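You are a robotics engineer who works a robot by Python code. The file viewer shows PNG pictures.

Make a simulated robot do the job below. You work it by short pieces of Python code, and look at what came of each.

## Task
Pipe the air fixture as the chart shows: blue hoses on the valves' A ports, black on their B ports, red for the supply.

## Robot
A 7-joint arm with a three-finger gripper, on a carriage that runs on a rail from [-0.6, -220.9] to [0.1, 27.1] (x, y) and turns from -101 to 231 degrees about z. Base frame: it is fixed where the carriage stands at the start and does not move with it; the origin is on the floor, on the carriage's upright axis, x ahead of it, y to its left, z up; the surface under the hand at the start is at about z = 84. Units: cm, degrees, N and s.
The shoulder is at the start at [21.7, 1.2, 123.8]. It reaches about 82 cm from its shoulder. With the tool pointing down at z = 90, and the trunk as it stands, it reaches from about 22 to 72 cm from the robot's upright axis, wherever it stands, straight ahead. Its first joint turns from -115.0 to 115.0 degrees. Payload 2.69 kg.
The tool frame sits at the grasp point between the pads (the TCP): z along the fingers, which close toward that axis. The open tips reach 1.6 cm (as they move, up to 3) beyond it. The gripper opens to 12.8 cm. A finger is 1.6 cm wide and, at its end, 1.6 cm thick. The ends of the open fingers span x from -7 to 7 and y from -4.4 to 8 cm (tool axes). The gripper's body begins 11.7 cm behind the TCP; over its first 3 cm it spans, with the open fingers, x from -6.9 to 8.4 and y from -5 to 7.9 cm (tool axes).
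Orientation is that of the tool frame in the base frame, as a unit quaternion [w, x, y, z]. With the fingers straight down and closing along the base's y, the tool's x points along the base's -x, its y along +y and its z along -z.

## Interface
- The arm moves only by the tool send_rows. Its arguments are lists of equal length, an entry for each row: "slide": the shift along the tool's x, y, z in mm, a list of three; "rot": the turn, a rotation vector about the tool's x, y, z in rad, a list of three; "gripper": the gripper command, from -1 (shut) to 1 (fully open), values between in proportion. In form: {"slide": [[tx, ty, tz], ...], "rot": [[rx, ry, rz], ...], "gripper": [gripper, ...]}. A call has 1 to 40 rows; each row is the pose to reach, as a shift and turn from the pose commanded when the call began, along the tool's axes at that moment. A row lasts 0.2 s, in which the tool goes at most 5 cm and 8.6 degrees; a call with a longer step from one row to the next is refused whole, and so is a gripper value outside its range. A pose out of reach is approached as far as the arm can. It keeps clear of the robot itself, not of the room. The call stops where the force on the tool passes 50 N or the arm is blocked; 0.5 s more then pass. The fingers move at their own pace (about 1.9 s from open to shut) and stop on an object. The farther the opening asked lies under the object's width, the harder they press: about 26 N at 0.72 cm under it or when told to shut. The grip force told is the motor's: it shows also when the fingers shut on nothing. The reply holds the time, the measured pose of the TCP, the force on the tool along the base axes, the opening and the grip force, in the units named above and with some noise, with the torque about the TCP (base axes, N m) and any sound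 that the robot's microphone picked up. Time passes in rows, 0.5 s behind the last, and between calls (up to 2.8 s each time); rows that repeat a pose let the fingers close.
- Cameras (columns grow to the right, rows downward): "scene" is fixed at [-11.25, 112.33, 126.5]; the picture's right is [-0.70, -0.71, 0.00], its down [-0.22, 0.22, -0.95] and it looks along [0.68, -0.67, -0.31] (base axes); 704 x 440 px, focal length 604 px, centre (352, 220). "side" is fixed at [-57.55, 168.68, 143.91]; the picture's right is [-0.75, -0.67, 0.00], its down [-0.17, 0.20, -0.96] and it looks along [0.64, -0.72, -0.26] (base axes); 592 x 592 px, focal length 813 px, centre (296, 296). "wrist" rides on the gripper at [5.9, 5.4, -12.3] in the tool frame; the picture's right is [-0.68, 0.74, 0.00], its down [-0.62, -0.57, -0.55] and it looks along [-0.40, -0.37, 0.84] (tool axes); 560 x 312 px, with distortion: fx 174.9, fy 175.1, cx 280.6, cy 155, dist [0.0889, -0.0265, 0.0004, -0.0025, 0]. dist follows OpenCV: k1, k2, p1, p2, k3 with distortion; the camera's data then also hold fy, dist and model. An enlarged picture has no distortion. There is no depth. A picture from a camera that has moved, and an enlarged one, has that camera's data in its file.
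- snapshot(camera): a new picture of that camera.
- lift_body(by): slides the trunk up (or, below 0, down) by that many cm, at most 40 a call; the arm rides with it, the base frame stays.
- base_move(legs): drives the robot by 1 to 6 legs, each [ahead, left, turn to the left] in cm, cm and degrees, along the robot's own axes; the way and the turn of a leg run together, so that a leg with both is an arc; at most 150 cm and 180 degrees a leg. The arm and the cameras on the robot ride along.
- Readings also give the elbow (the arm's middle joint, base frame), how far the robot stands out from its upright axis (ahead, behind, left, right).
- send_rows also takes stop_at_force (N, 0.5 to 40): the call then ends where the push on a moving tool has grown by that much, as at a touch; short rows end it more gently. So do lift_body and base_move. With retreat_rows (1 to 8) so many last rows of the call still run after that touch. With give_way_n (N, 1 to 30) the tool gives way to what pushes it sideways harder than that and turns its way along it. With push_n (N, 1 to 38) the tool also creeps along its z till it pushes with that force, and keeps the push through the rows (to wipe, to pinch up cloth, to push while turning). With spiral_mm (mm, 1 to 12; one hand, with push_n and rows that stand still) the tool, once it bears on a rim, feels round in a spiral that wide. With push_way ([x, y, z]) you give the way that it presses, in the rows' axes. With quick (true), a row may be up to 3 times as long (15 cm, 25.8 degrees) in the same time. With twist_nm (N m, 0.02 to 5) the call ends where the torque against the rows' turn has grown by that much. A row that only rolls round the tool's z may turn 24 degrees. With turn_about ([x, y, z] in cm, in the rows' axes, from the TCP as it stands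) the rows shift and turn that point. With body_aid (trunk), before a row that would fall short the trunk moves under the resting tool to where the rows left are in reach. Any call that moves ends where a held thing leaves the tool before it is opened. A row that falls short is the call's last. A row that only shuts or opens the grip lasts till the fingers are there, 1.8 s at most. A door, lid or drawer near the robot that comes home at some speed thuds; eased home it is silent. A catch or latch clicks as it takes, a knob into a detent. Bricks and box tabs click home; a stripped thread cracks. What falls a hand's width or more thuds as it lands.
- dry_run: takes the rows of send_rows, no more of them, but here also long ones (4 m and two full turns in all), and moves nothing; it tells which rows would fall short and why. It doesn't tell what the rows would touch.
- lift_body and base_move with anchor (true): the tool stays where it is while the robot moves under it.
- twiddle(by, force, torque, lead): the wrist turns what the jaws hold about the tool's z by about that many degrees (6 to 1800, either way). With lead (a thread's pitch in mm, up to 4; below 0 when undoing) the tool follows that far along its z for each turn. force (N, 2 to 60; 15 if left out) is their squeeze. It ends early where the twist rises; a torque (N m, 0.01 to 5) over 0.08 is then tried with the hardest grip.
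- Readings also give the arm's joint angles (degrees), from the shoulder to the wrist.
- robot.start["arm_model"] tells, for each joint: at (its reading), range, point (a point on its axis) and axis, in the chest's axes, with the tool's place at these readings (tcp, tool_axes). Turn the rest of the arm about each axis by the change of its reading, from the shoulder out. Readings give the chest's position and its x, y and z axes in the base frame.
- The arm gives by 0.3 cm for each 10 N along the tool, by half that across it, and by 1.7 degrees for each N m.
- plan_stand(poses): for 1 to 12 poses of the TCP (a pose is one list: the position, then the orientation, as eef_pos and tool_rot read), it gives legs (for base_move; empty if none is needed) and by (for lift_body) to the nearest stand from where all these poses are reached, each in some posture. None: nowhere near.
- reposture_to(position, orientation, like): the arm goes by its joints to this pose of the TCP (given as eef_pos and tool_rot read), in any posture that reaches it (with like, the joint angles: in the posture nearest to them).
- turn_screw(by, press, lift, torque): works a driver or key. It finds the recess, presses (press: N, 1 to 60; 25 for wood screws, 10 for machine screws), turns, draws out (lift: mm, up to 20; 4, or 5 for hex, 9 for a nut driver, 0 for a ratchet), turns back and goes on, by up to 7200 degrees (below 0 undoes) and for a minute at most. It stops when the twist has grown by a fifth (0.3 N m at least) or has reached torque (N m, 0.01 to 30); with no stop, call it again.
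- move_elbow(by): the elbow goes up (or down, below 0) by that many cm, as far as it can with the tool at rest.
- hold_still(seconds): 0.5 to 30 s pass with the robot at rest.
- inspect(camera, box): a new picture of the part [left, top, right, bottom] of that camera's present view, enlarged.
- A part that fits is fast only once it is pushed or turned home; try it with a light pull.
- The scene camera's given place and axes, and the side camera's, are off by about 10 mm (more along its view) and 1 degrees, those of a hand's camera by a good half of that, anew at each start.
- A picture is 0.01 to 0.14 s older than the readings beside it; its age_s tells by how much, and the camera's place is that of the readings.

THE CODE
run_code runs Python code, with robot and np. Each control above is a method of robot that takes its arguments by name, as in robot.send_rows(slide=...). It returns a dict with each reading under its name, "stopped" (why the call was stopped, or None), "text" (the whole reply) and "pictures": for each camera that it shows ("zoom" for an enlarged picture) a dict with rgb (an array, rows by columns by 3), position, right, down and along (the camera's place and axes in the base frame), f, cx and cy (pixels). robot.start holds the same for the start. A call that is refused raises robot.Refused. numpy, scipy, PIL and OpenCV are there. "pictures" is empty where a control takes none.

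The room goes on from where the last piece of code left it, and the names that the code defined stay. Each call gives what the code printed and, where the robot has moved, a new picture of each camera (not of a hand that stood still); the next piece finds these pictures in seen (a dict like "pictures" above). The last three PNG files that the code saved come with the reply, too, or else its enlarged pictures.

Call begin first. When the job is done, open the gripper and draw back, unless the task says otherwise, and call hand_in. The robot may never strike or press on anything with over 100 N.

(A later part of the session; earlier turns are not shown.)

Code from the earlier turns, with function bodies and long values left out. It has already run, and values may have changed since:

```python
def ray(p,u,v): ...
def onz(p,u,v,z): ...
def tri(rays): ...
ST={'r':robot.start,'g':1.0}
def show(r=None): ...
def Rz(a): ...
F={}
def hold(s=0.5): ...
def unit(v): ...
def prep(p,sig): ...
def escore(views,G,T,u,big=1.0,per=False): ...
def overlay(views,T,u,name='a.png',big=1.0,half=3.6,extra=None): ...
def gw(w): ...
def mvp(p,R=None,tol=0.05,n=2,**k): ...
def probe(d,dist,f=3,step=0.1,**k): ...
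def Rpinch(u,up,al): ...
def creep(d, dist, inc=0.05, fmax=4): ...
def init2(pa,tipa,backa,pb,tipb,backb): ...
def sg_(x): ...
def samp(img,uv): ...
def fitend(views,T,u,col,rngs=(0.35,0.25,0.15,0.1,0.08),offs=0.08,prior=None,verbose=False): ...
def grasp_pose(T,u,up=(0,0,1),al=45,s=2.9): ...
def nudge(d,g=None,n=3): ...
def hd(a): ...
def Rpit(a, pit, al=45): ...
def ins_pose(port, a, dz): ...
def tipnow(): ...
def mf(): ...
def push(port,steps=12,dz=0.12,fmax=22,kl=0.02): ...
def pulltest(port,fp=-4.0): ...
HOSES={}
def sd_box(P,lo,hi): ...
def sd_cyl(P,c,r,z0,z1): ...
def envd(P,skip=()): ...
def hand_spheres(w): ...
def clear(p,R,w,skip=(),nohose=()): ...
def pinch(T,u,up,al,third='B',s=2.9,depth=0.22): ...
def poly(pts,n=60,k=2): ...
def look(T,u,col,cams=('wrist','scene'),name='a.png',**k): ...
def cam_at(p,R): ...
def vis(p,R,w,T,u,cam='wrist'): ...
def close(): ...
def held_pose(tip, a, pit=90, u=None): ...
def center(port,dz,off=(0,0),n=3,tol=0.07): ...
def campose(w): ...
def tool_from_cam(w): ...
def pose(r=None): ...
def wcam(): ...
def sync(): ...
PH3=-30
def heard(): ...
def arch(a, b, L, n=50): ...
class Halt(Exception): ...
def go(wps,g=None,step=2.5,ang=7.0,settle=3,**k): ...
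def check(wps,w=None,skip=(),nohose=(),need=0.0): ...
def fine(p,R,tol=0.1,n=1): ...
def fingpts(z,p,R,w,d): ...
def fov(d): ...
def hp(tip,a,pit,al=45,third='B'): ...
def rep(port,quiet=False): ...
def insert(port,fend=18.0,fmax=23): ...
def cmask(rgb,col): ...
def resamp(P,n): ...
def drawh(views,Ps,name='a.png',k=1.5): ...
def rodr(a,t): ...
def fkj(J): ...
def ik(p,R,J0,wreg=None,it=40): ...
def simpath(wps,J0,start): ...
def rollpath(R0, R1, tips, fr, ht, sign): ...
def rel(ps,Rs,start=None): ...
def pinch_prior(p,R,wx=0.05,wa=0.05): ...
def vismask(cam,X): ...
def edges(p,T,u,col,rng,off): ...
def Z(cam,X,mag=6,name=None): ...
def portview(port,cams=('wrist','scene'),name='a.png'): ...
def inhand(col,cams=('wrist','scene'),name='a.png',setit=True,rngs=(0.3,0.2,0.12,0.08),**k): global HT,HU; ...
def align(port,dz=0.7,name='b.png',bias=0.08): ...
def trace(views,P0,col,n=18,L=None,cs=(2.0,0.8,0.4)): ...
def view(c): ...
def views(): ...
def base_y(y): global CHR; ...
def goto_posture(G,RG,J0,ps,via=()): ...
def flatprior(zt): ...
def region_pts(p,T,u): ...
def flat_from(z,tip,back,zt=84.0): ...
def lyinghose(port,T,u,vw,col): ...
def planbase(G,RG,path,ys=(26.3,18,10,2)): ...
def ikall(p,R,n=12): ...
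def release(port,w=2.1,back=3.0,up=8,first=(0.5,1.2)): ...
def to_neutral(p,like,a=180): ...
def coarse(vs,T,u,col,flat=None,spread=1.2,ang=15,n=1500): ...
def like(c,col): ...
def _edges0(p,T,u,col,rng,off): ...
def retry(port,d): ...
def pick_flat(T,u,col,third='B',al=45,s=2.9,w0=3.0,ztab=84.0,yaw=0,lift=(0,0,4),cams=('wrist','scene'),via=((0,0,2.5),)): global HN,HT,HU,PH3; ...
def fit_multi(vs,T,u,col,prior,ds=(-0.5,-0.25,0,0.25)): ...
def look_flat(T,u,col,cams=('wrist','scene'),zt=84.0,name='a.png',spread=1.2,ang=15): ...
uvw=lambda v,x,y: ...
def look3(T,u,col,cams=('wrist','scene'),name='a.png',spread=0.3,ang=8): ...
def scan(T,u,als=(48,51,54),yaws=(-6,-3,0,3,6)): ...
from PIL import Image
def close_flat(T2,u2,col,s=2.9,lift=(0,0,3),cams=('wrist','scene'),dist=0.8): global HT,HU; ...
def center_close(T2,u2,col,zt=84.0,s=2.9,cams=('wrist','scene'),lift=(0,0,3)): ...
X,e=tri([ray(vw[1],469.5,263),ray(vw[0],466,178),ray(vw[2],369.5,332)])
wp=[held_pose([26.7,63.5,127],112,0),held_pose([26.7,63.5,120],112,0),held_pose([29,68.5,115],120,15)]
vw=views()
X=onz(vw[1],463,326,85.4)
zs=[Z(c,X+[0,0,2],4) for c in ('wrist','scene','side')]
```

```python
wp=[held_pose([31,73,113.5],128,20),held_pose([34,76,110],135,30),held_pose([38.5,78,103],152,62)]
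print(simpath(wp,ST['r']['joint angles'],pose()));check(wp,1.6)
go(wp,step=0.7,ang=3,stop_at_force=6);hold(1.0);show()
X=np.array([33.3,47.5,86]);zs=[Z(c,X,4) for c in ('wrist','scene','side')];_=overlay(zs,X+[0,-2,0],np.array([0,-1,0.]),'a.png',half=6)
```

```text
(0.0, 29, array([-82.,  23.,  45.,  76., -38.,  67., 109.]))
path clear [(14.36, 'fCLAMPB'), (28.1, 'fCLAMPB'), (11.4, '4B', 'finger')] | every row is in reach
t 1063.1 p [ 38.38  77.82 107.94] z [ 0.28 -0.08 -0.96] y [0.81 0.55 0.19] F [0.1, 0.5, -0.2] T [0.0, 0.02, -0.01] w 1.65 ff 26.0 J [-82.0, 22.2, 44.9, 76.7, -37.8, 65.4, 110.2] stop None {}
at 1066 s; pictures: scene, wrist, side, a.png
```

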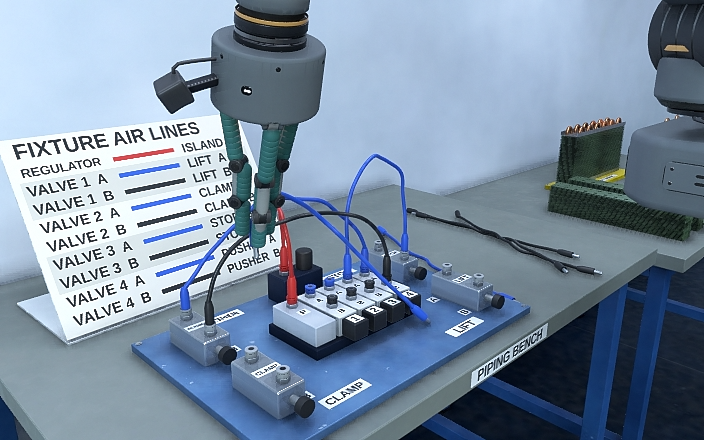

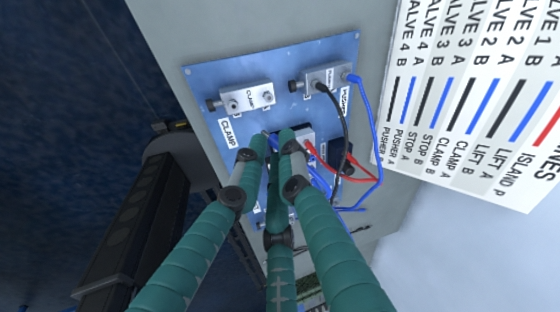

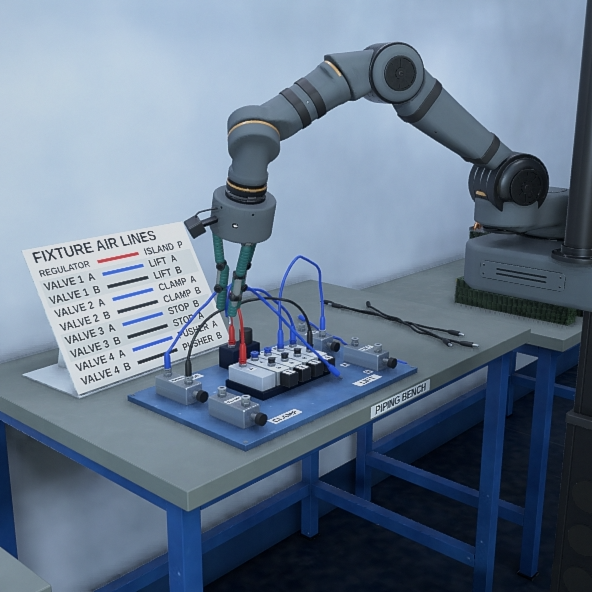

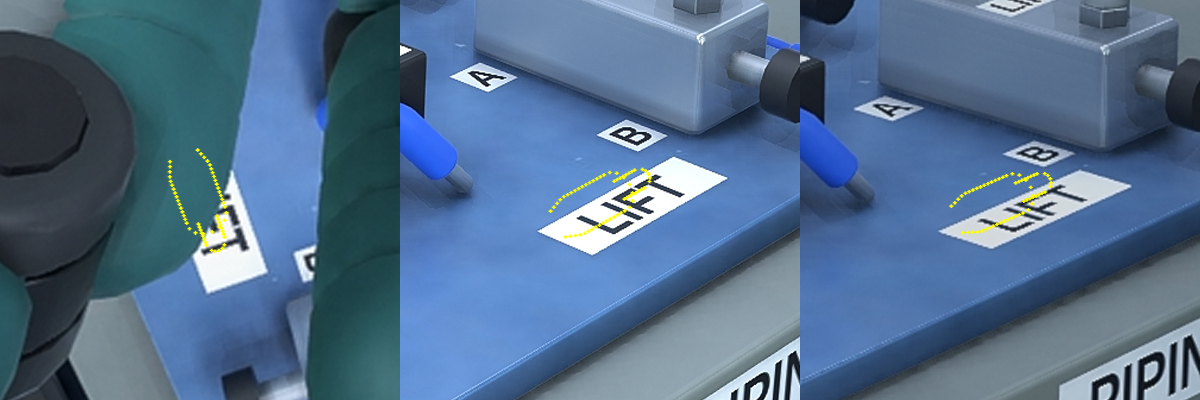

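```python
vw=views();print(onz(vw[1],429,322,85.3))
wp=[held_pose([33,77,107],135,45),held_pose([28,77,109],122,40)]
print(simpath(wp,ST['r']['joint angles'],pose()));check(wp,1.6)
go(wp,step=0.7,ang=3,stop_at_force=6);hold(1.0);show()
X=np.array([34,50,86]);zs=[Z(c,X,4) for c in ('wrist','scene','side')];_=overlay(zs,X+[0,-2,0],np.array([0,-1,0.]),'a.png',half=7)
```

```text
[37.66 48.7  85.3 ]
(0.0, 25, array([-87.,  33.,  26.,  94., -13.,  65., 122.]))
path clear [(14.9, 'fCLAMPB'), (28.9, 'fCLAMPB'), (12.1, '4B', 'finger')] | every row is in reach
t 1079.3 p [ 28.88  75.53 113.76] z [-0.    0.11 -0.99] y [1.   0.03 0.  ] F [0.3, 1.0, 0.3] T [0.0, 0.0, -0.02] w 1.65 ff 25.9 J [-88.7, 35.2, 27.1, 92.7, -13.2, 65.0, 121.8] stop None {}
at 1082 s; pictures: scene, wrist, side, a.png
```

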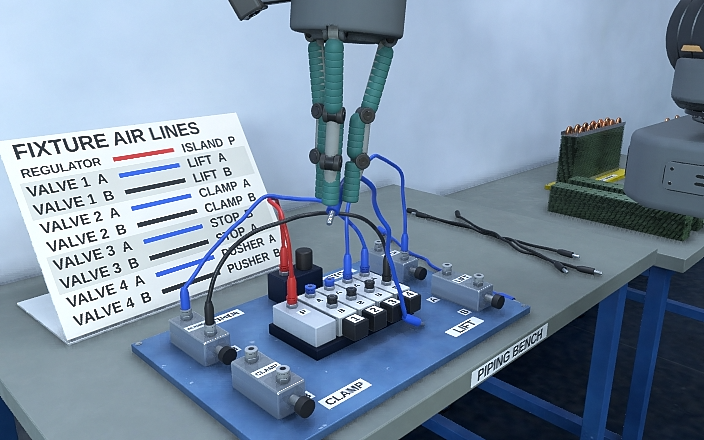

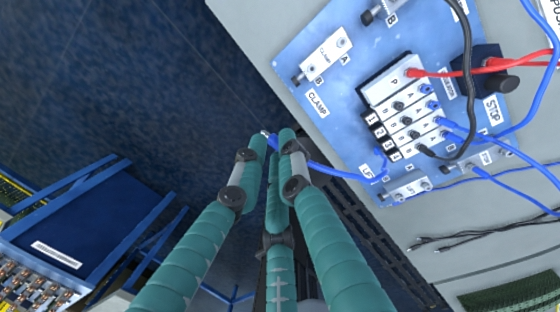

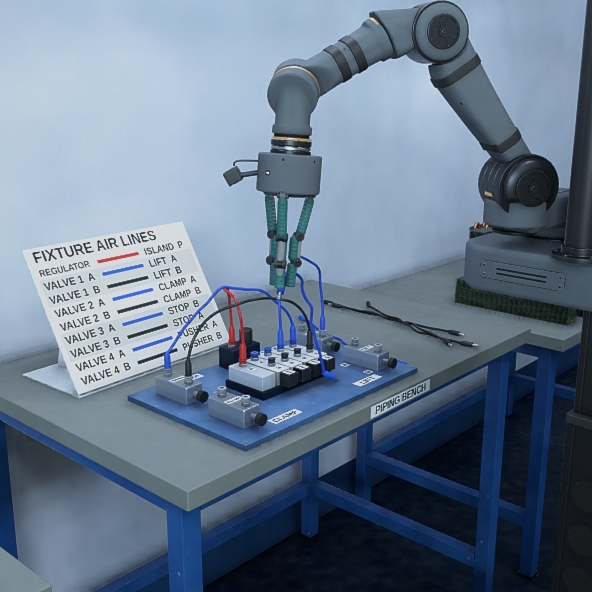

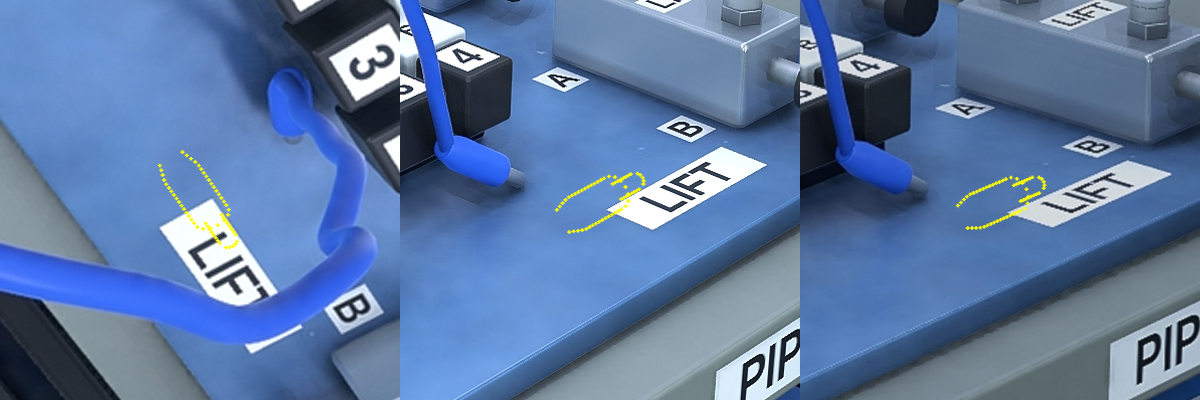

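```python
wp=[held_pose([27,70,118],115,20),held_pose([25.5,65,125],110,3),held_pose([25.5,64,125],110,0)]
print(simpath(wp,ST['r']['joint angles'],pose()));check(wp,1.6)
go(wp,step=0.6,ang=3,stop_at_force=6);hold(3.0);show()
X=np.array([32.5,47,89]);zs=[Z(c,X,4) for c in ('wrist','scene','side')];_=overlay(zs,X+[0,0,-2],np.array([0,0,-1.]),'a.png',half=7)
```

```text
(0.0, 3, array([-60.,  57., -15., 132.,  16.,  96.,  60.]))
path clear [(21.79, 'fCLAMPB'), (34.5, 'sP'), (20.8, '4B', 'finger')] | every row is in reach
t 1094.7 p [ 27.04  59.77 127.36] z [-0.19  0.69 -0.7 ] y [ 0.95 -0.07 -0.32] F [-0.2, -0.5, 0.6] T [0.02, 0.0, 0.02] w 1.65 ff 25.4 J [-68.1, 68.8, -10.7, 128.9, 14.7, 96.7, 56.5] stop None {}
at 1095 s; pictures: scene, wrist, side, a.png
```

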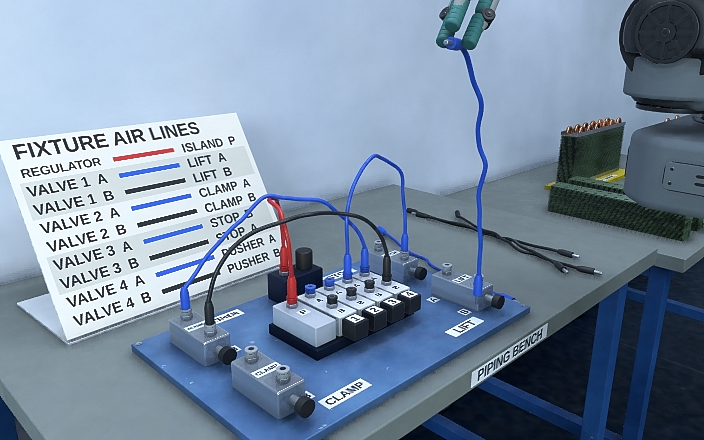

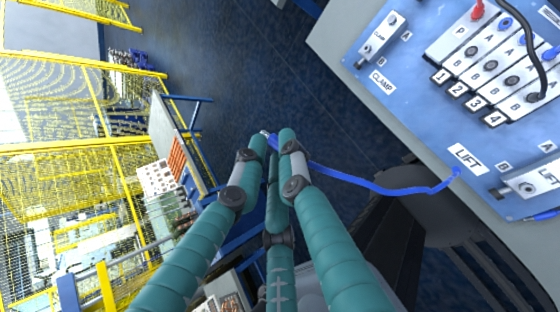

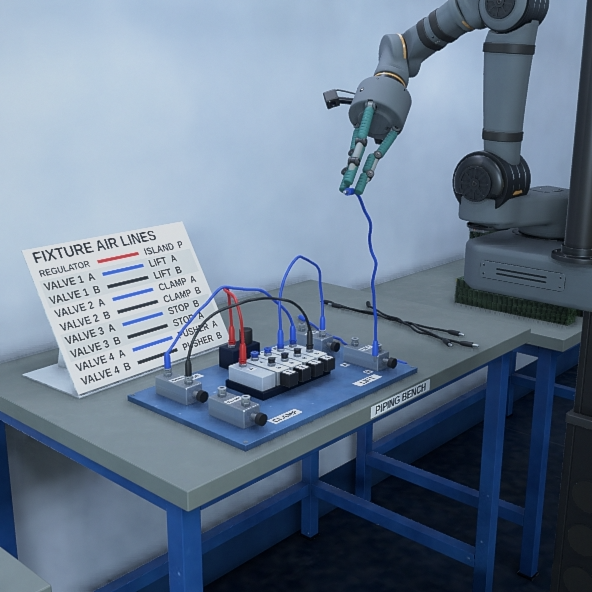

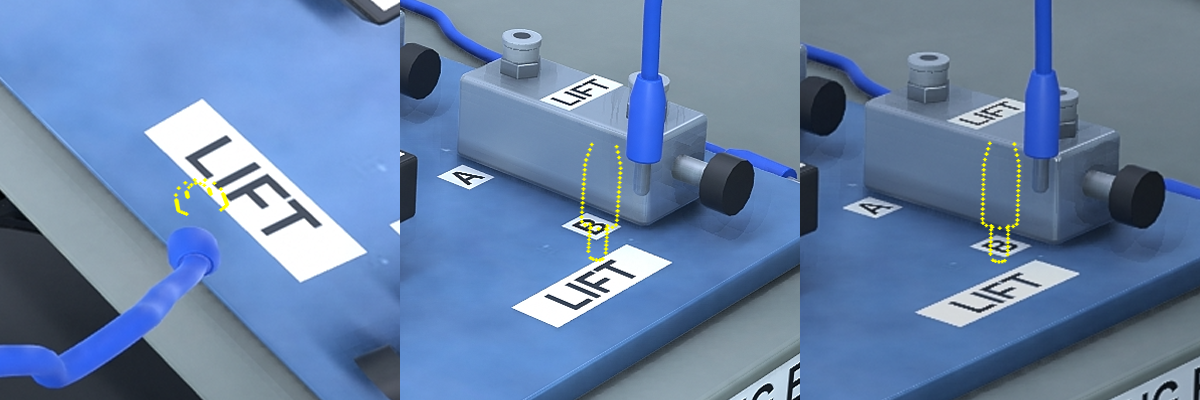

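```python
wp=[held_pose([26.5,65,120.3],110,0),held_pose([27.5,71,116],108,10),held_pose([28.5,75,110],110,22),held_pose([30,77,103],120,40)]
print(simpath(wp,ST['r']['joint angles'],pose()));check(wp,1.6)
go(wp,step=0.6,ang=3,stop_at_force=6);hold(1.0);show()
X=np.array([32.5,49,86]);zs=[Z(c,X,4) for c in ('wrist','scene','side')];_=overlay(zs,X+[0,-2,0],np.array([0,-1,0.]),'a.png',half=7)
```

```text
(0.0, 10, array([-90.,  39.,  34.,  95.,  -9.,  53., 124.]))
path clear [(14.73, 'fCLAMPB'), (27.9, 'sP'), (17.0, '4B', 'finger')] | every row is in reach
t 1108.1 p [ 30.82  75.33 107.71] z [ 0.    0.12 -0.99] y [1. 0. 0.] F [0.6, 0.1, 0.1] T [-0.01, 0.0, -0.01] w 1.65 ff 25.7 J [-89.0, 38.1, 33.9, 96.5, -7.5, 51.7, 123.2] stop None {}
at 1108 s; pictures: scene, wrist, side, a.png
```

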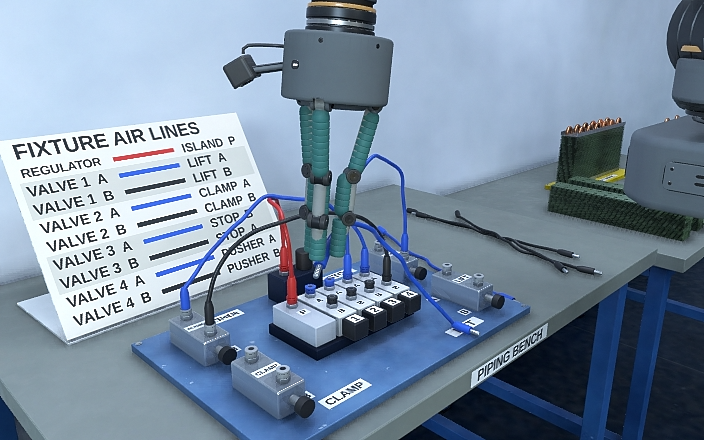

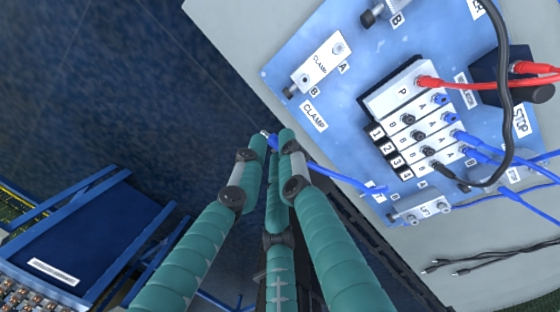

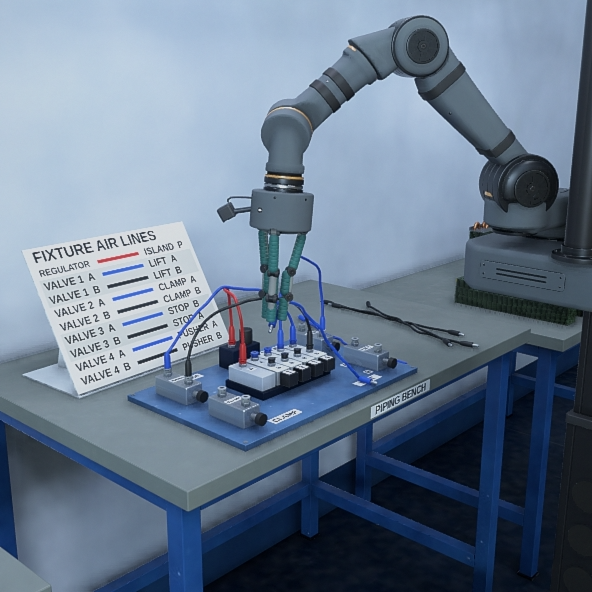

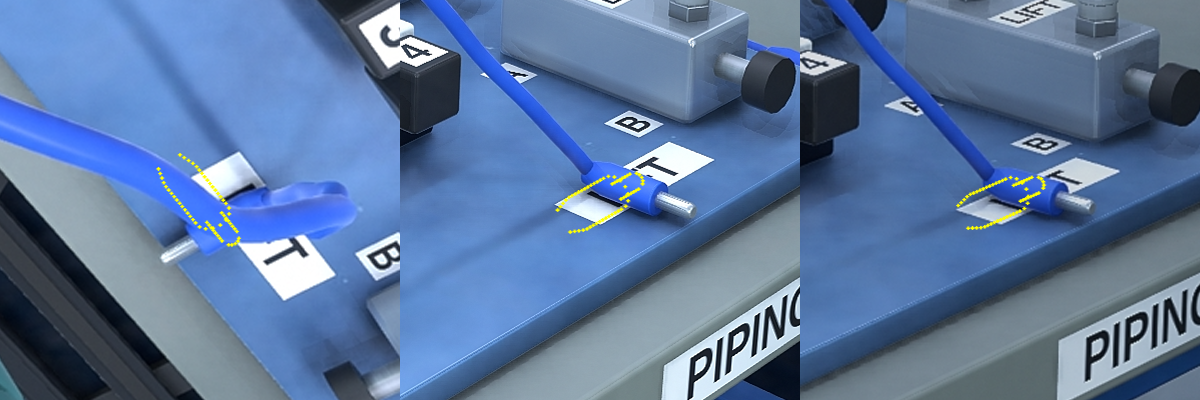

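```python
wp=[held_pose([30,81,101],130,50),held_pose([31,83,100],140,60)]
print(simpath(wp,ST['r']['joint angles'],pose()));check(wp,1.6)
go(wp,step=0.6,ang=3,stop_at_force=6);hold(0.5);show()
X=np.array([32.5,50,86]);zs=[Z(c,X,4) for c in ('wrist','scene','side')];_=overlay(zs,X+[0,-2,0],np.array([0,-1,0.]),'a.png',half=7)
```

```text
(0.0, 23, array([-86.,  17.,  54.,  63., -38.,  77., 124.]))
path clear [(13.09, 'fCLAMPB'), (27.5, 'fCLAMPB'), (17.3, '4B', 'finger')] | every row is in reach
t 1113.0 p [ 30.9   82.76 105.08] z [ 0.23 -0.12 -0.97] y [0.92 0.36 0.17] F [0.5, -0.1, -0.6] T [-0.01, 0.02, -0.02] w 1.65 ff 25.5 J [-85.5, 16.9, 54.3, 63.8, -37.9, 76.1, 124.3] stop None {}
at 1113 s; pictures: scene, wrist, side, a.png
```

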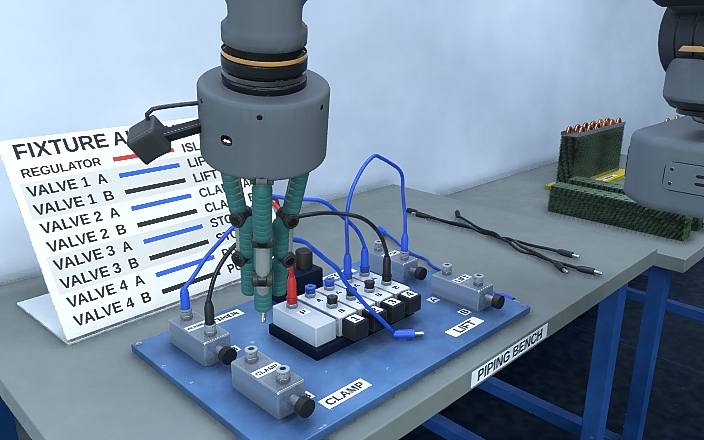

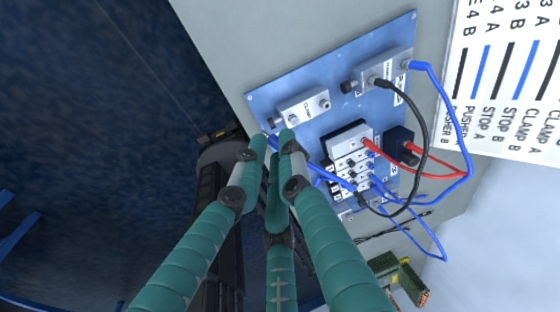

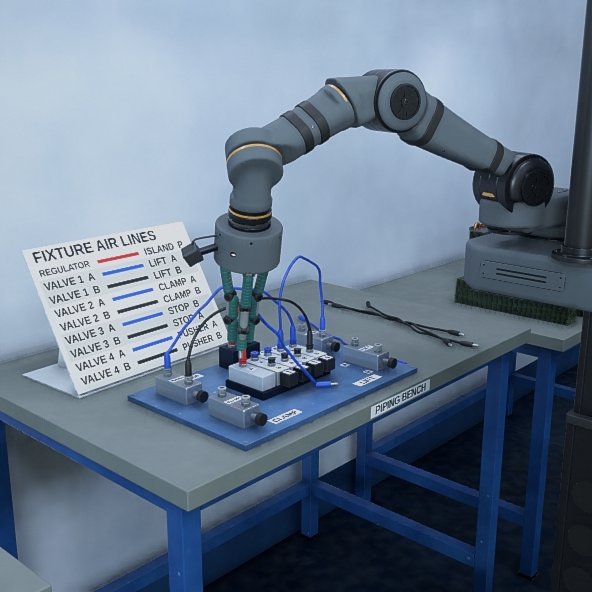

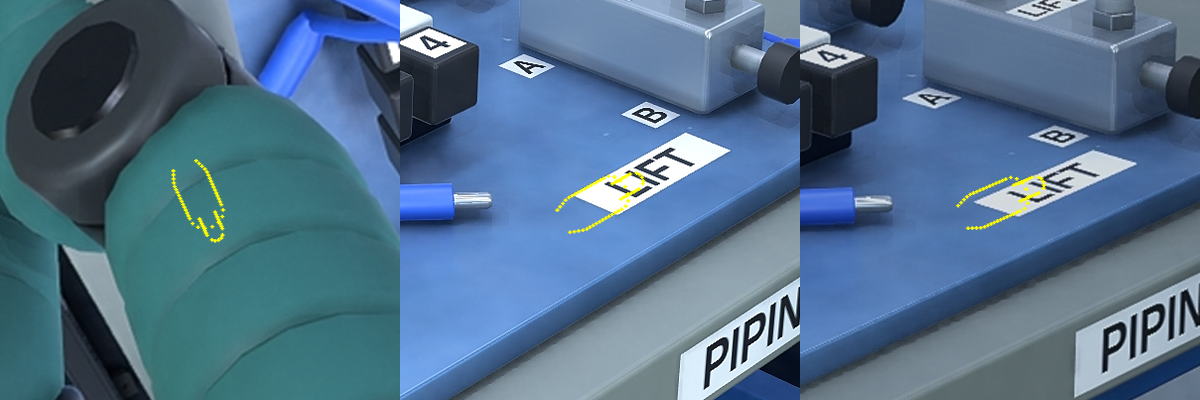

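```python
wp=[held_pose([37,80,97],152,80),held_pose(F['CLAMPA']+[0,0,4],158,90),held_pose(F['CLAMPA']+[0,0,1.8],158,90)]
print(simpath(wp,ST['r']['joint angles'],pose()));check(wp,1.6)
go(wp,step=0.7,ang=3,stop_at_force=6);hold(0.5);show()
X=np.array([33.5,52,86]);zs=[Z(c,X,4) for c in ('wrist','scene','side')];_=overlay(zs,X+[0,-2,0],np.array([0,-1,0.]),'b.png',half=7)
im=inhand('blue',setit=False)
```

```text
(0.0, 21, array([-91.,  22.,  68.,  76., -78.,  62., 150.]))
path clear [(2.86, 'fCLAMPA'), (13.8, 'fCLAMPB'), (7.8, '4B', 'finger')] | every row is in reach
t 1120.5 p [39.86 77.61 96.65] z [ 0.67 -0.21 -0.71] y [0.62 0.69 0.39] F [-0.4, -0.7, 1.4] T [0.0, 0.0, -0.01] w 1.65 ff 25.5 J [-93.3, 24.3, 68.9, 75.0, -78.2, 62.0, 149.3] stop None {}
tip [41.81 77.05 92.22] u [-0.11  0.08 -0.99] {'inl': [24, 20], 'off': [[0.01, -0.05]]} | pinch pt [-0.   -0.75  2.79] u [-0.    0.79  0.61] angle 52.3 moved [ 0.25  0.01 -0.36]
at 1121 s; pictures: scene, wrist, side, b.png, a.png
```

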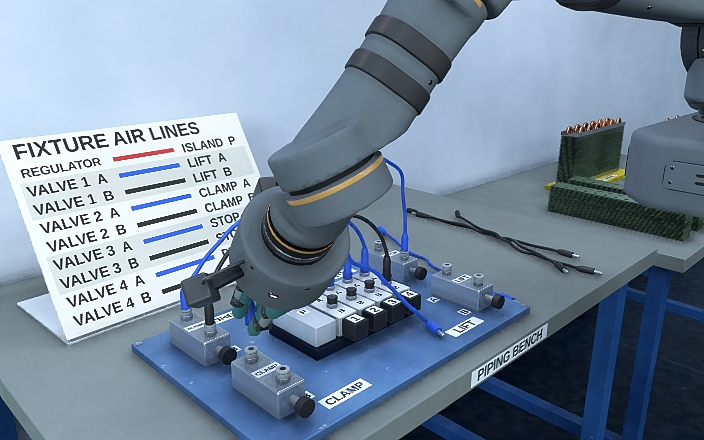

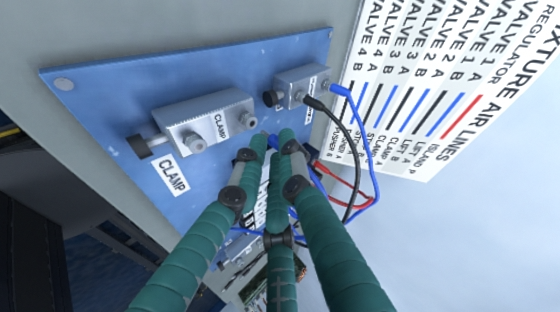

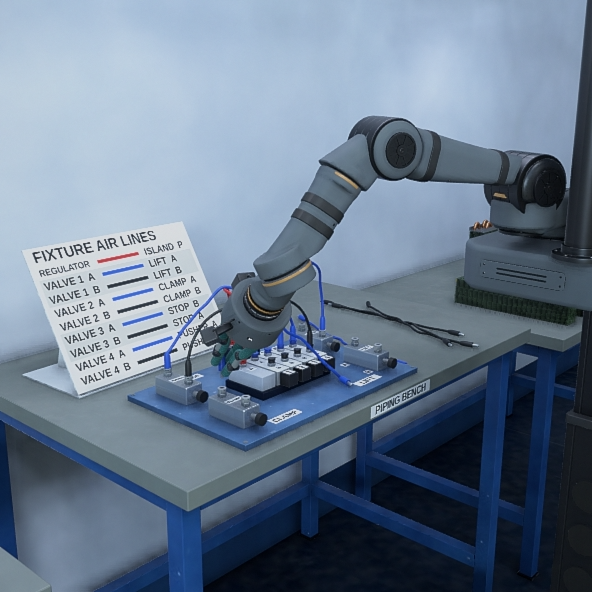

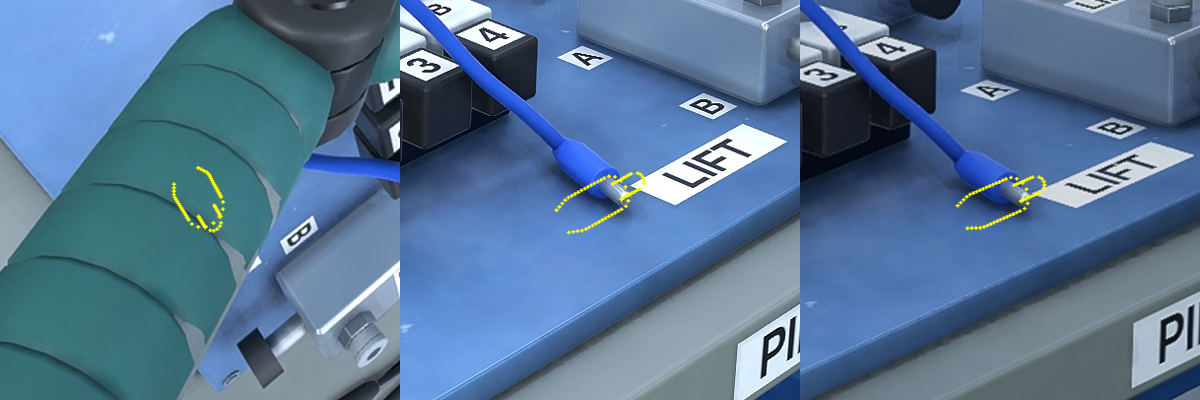

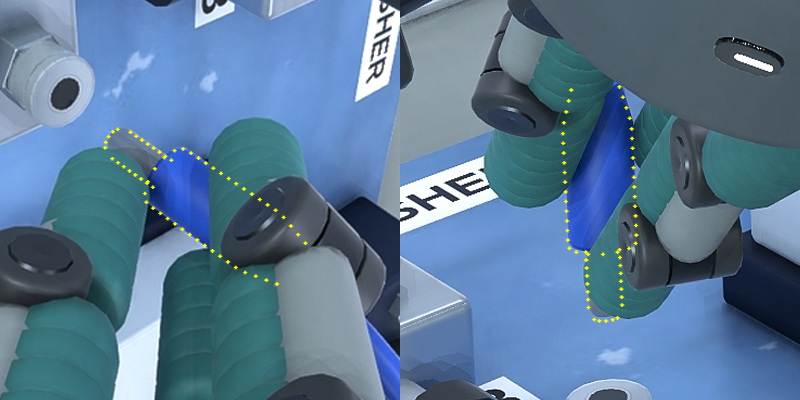

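```python
sync();T,u=tipnow();z=Z('wrist',T-1.5*u,6);p,R=pose();T,u=tipnow()
Tn,un,sc=fitend([z],T,u,'blue',rngs=(0.2,0.12,0.08),prior=pinch_prior(p,R));Q=R@Rz(PH3-90)
print(Q.T@(Tn-2.9*un-p),Q.T@un,sc,Tn-T)
a=overlay([z],T,u,None,half=2.6);b=overlay([z],Tn,un,None,half=2.6)
Image.fromarray(np.hstack([a,b])).resize((1400,700),Image.BICUBIC).save('a.png')
```

```text
[-0.01 -0.73  2.79] [-0.    0.77  0.64] {'inl': [26], 'off': []} [-0.26  0.24  0.08]
at 1121 s; pictures: a.png
```

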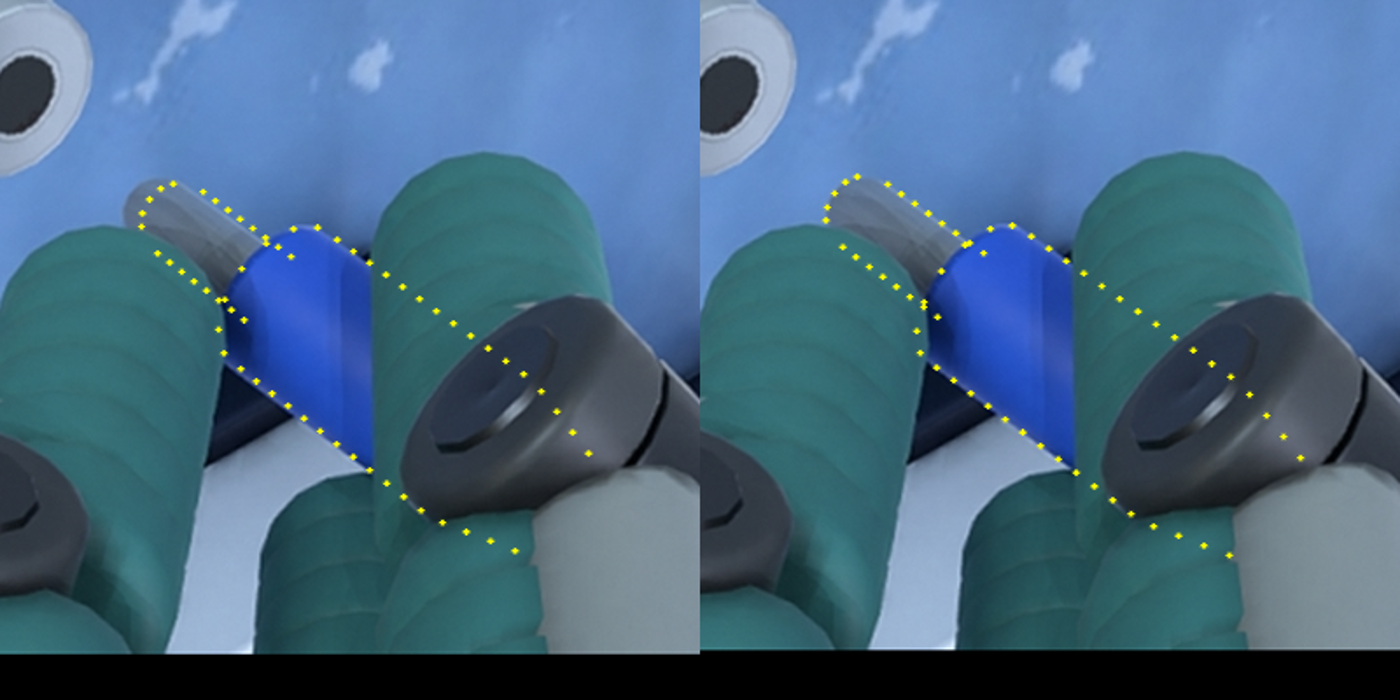

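```python
HT,HU=R.T@(Tn-p),R.T@un
wp=[held_pose(F['CLAMPA']+[0,0,1.6],160,90)];check(wp+[held_pose(F['CLAMPA']-[0,0,2.0],160,90)],1.6,skip=('CLAMPA',),need=-1)
go(wp,step=0.4,ang=2,stop_at_force=6)
align('CLAMPA');snap=insert('CLAMPA');_=portview('CLAMPA')
```

```text
path clear [(-0.03, 'CLAMP'), (9.7, 'CLAMProd'), (7.7, '4B', 'finger')] | every row is in reach
hole off [0.05 0.   0.  ] 77.7 True correct by [ 0.15 -0.14  0.  ] dz 0.74
hole off [0.08 0.04 0.  ] 62.6 True correct by [-0.09 -0.06  0.  ] dz 0.71
hole off [ 0.1  -0.01  0.  ] 83.0 True correct by [-0.   -0.01  0.  ] dz 0.73
  d 0.53 xy -0.01 -0.12 F 0.4 0.2 0.5 w 1.65  
  d 0.46 xy 0.03 0.04 F 0.4 0.1 4.1 w 1.65  
  d 0.76 xy 0.10 0.07 F 1.2 0.2 3.8 w 1.65  
  d 0.88 xy 0.16 0.02 F 0.8 1.8 4.9 w 1.65  
  d 0.94 xy -0.01 -0.08 F 0.1 -0.9 7.7 w 1.65  
  d 0.95 xy 0.09 0.03 F 0.3 -0.0 10.0 w 1.65  
  d 0.95 xy 0.19 -0.01 F -0.5 -0.3 13.0 w 1.65  
  d 0.99 xy 0.18 -0.01 F 0.1 -0.5 15.1 w 1.65  
  d 1.37 xy 0.17 -0.06 F -0.4 0.3 12.3 w 1.65 ['heard: snap'] 
  d 1.56 xy 0.05 0.08 F 0.5 0.2 12.3 w 1.65  
  d 1.56 xy 0.05 0.08 F -0.5 0.3 15.4 w 1.65  
  d 1.55 xy 0.07 0.08 F -0.1 -0.1 17.4 w 1.65  
  d 1.57 xy 0.07 0.10 F 0.2 -0.8 19.3 w 1.65  
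  d 1.48 xy 0.05 0.06 F 0.2 -0.8 19.3 w 1.65  
SNAP True
tip-port [ 0.05  0.06 -1.48] u [ 0.02  0.   -1.  ]
at 1145 s; pictures: scene, wrist, side, b.png, a.png
```

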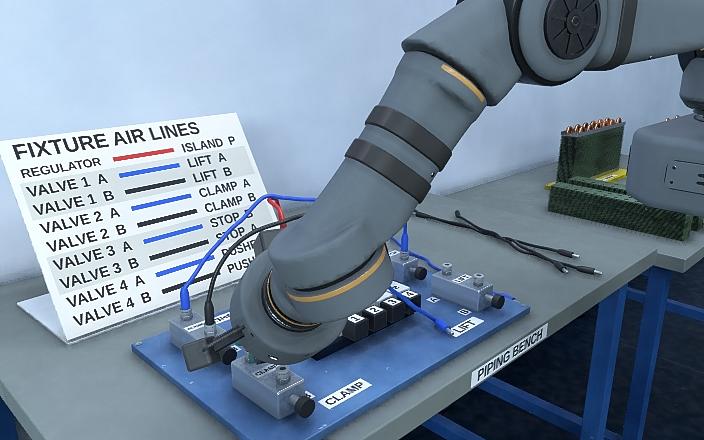

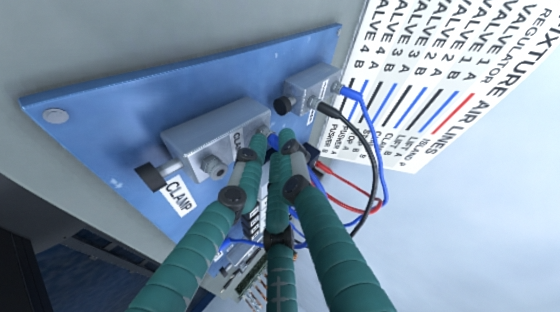

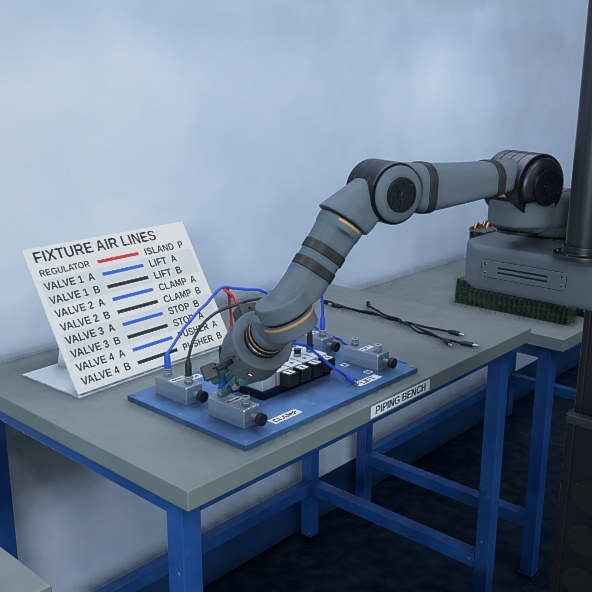

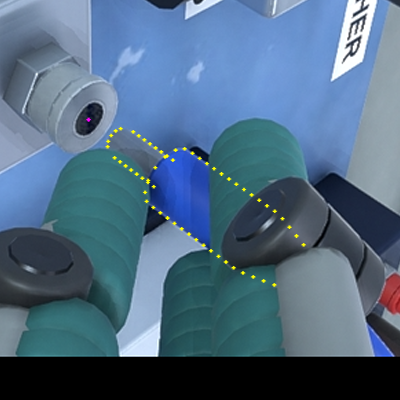

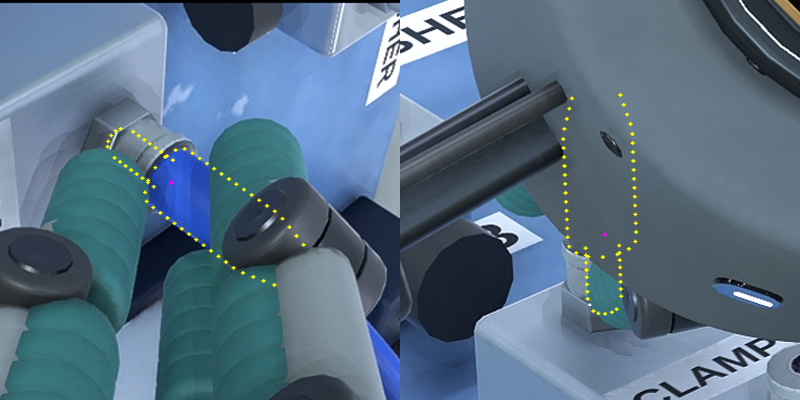

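```python
def finish(port,**k):
    pulltest(port);d=-(tipnow()[0]-F[port])[2]
    if mf()[2]<-3.5 and d>0.9: release(port,**k);return True
    print('NOT RELEASED');return False
if finish('CLAMPA'):
    wp=[hp([36,72,104],185,65),hp([33,58,101],215,30)]
    print(simpath(wp,ST['r']['joint angles'],pose()));check(wp,2.1)
    go(wp,step=2,ang=6,stop_at_force=6);hold();vw=views()
    X=np.array([33.5,51,86]);zs=[Z(c,X,4) for c in ('wrist','scene','side')];_=overlay(zs,X+[0,-2,0],np.array([0,-1,0.]),'b.png',half=7)
```

```text
d 1.58 xy 0.07 0.10 F 0.6 -0.1 13.4 w 1.65  
  d 1.57 xy 0.06 0.09 F 0.6 0.9 5.2 w 1.65  
  d 1.51 xy 0.14 0.00 F -0.8 1.4 -2.6 w 1.65  
  d 1.50 xy 0.15 -0.00 F -2.7 1.2 -5.8 w 1.65  
path clear [(0.7, 'fCLAMPA'), (10.9, 'CLAMProd'), (7.8, '4B', 'finger')] | every row is in reach
t 1155.9 p [ 35.48  79.21 104.69] z [ 0.72 -0.27 -0.64] y [0.6  0.71 0.38] F [-0.1, -0.2, 0.1] T [0.0, 0.0, 0.01] w 2.08 ff 0.0 J [-93.9, 17.1, 62.6, 72.0, -78.4, 80.1, 137.0] stop None {}
(0.01, 17, array([-55.,  11.,  32., 109., -14.,  63.,  20.]))
path clear [(9.77, 'sCLAMPA'), (21.6, 'sP'), (8.2, '4B', 'finger')] | every row is in reach
at 1166 s; pictures: scene, wrist, side, b.png
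```

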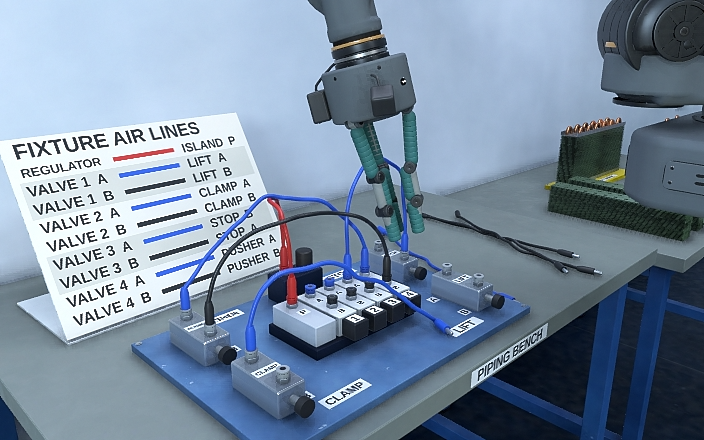

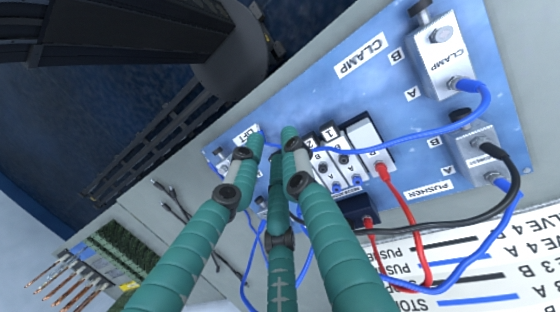

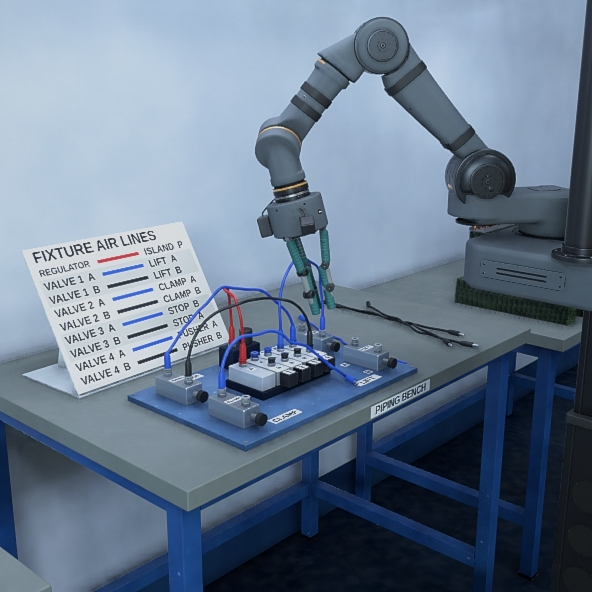

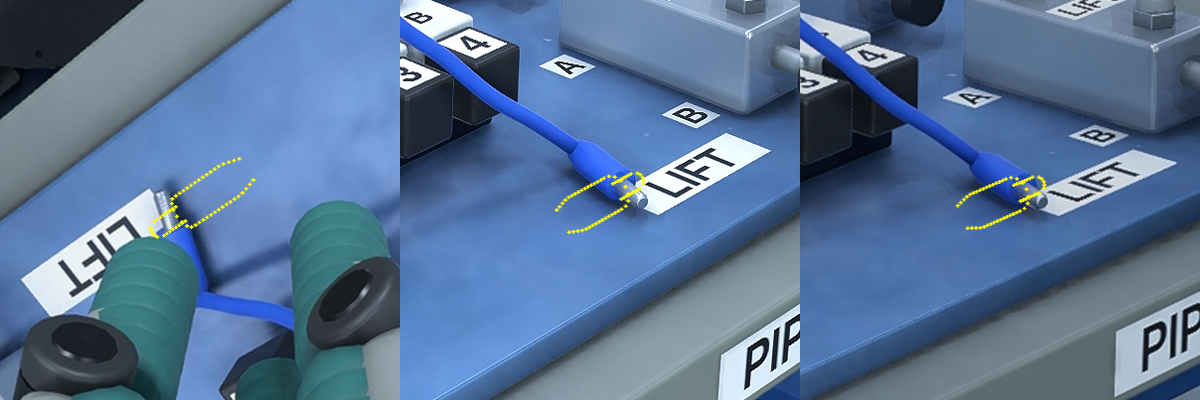

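```python
X=onz(vw[1],450,334.5,85.8);B=onz(vw[1],436,322.5,85.8);print(X,B)
wp=[hp([31,51,95],185,35)];check(wp,3.0);go(wp,g=gw(3.0),step=1.5,ang=5,stop_at_force=6);hold()
T,u,vs=look_flat(X,unit(X-B),'blue',zt=85.2,spread=1.0,ang=20)
vw=views();HOSES['2A']=lyinghose('CLAMPA',T,u,vw,'blue');drawh(vw[:2],[HOSES['2A'][::2]],'b.png')
for al in (60,70,80,90):
    G,RG=pinch(T,u,[0,0,1],al,'B',2.7);print(al,clear(G+[0,0,0.6],RG,3.0),clear(G,RG,1.6))
```

```text
[32.69 50.3  85.8 ] [36.26 48.87 85.8 ]
path clear [(7.78, 'sol'), (16.2, 's4B'), (7.7, '4B', 'finger')] | every row is in reach
coarse 0.43
tip [32.43 49.97 85.72] u [-0.94  0.34 -0.01] {'inl': [10, 38], 'off': [[0.08, 0.04]]}
60 ((-0.4, 'sol'), (3.6, 's4A'), (-0.7, '2A', 'finger')) ((-0.18, 'sol'), (3.2, 's4A'), (-0.5, '2A', 'finger'))
70 ((0.02, 'sol'), (4.6, 's4B'), (-0.5, '2A', 'finger')) ((0.14, 'plate'), (4.1, 's4B'), (-0.2, '2A', 'finger'))
80 ((0.5, 'sol'), (6.0, 's4B'), (-0.3, '2A', 'finger')) ((0.24, 'plate'), (5.4, 's4B'), (0.1, '2A', 'finger'))
90 ((0.88, 'plate'), (7.6, 's4B'), (-0.0, '2A', 'finger')) ((0.29, 'plate'), (7.1, 's4B'), (0.4, '2A', 'finger'))
at 1171 s; pictures: scene, wrist, side, a.png, b.png
```

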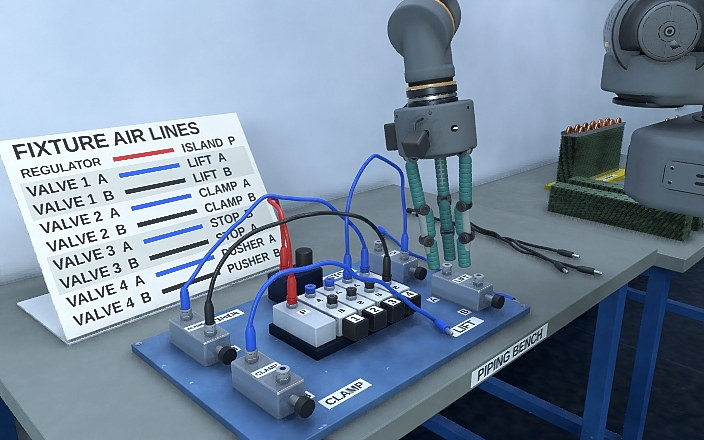

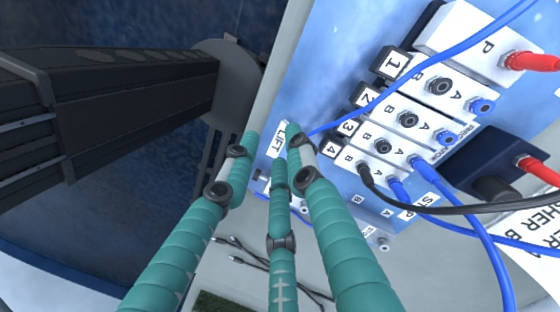

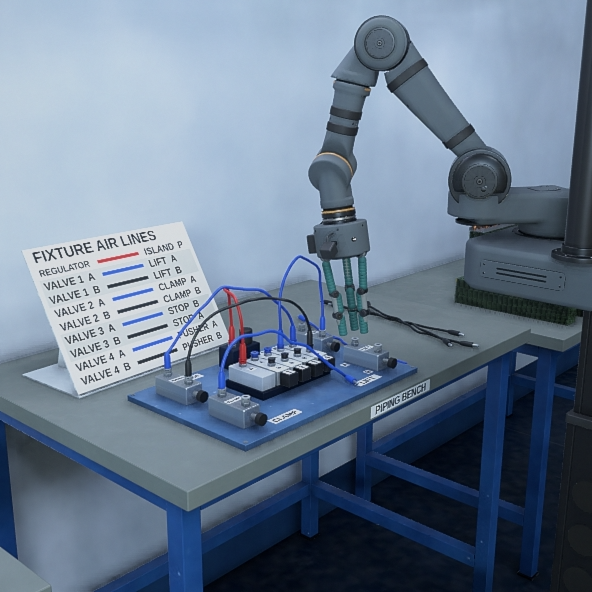

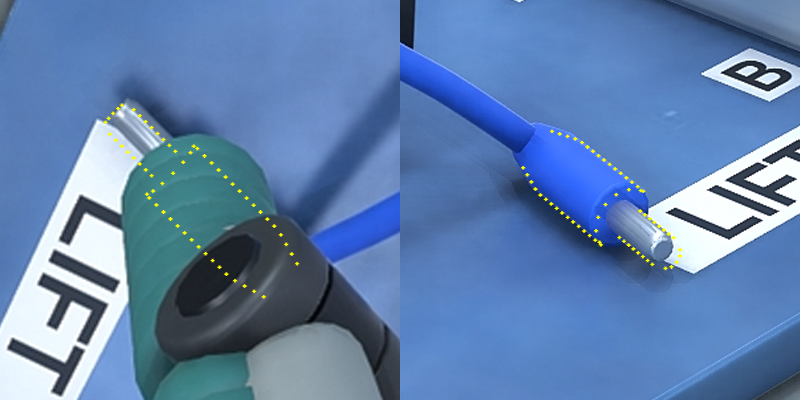

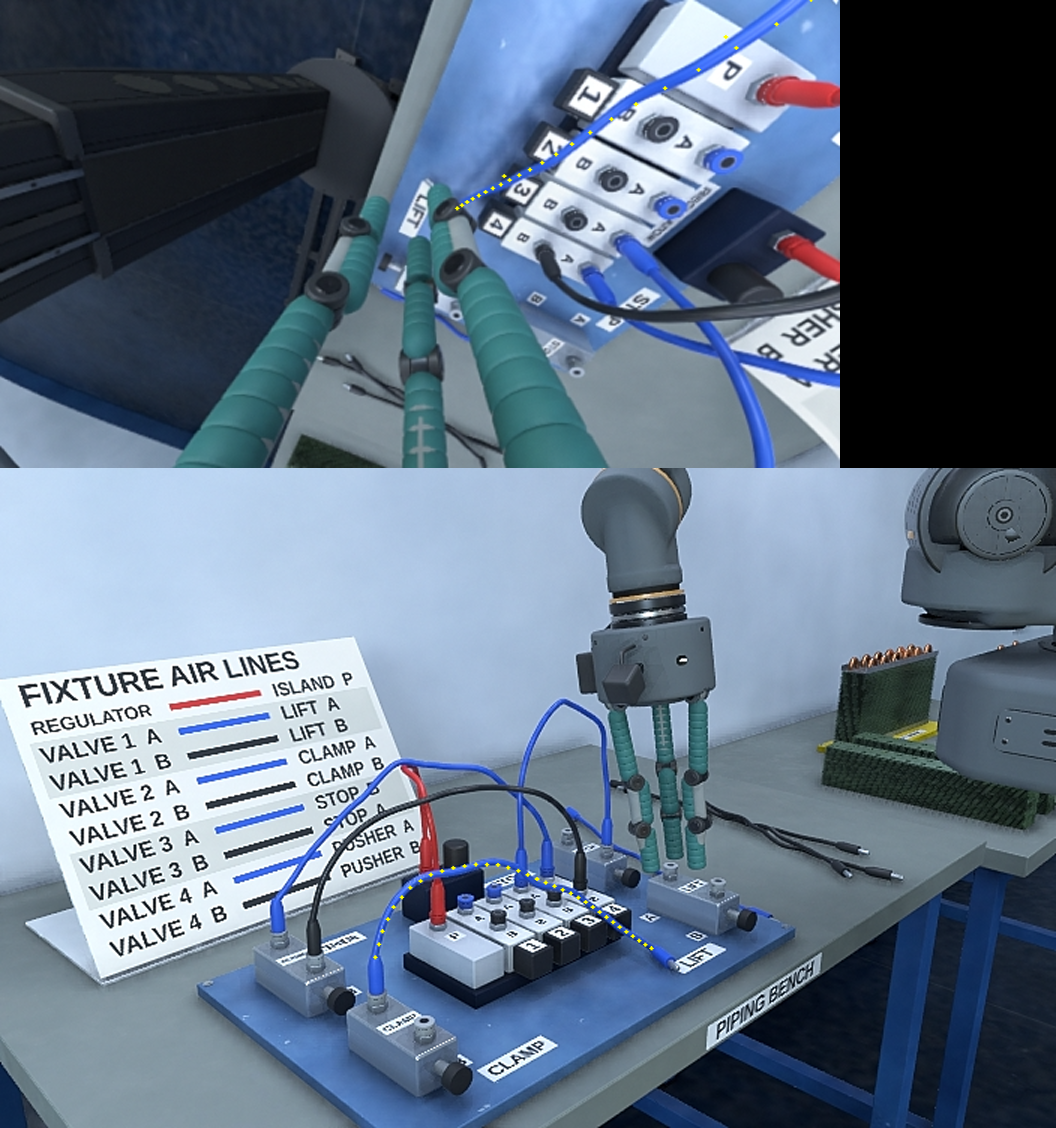

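```python
u=unit([u[0],u[1],0]);T[2]=85.8
G,RG=pinch(T,u,[0,0,1],88,'B',2.4)
wp=[(G+[0,0,3],RG),(G+[0,0,1.6],RG)];check(wp+[(G+[0,0,0.6],RG)],2.5);print(clear(G+[0,0,0.6],RG,2.5))
go(wp,g=gw(2.5),step=0.7,ang=4,stop_at_force=5);hold()
T2,u2,vs=look3(T,u,'blue',spread=0)
```

```text
path clear [(0.95, 'plate'), (7.3, 's4B'), (0.3, '2A', 'finger')] | every row is in reach
((0.95, 'plate'), (7.3, 's4B'), (0.3, '2A', 'finger'))
tip [32.37 50.11 85.96] u [-0.94  0.34 -0.01] {'inl': [37, 49], 'off': [[-0.08, 0.02]]} pinch frame [-0.1  -1.27  4.37] [-0.    1.    0.05]
at 1176 s; pictures: scene, wrist, side, a.png
```

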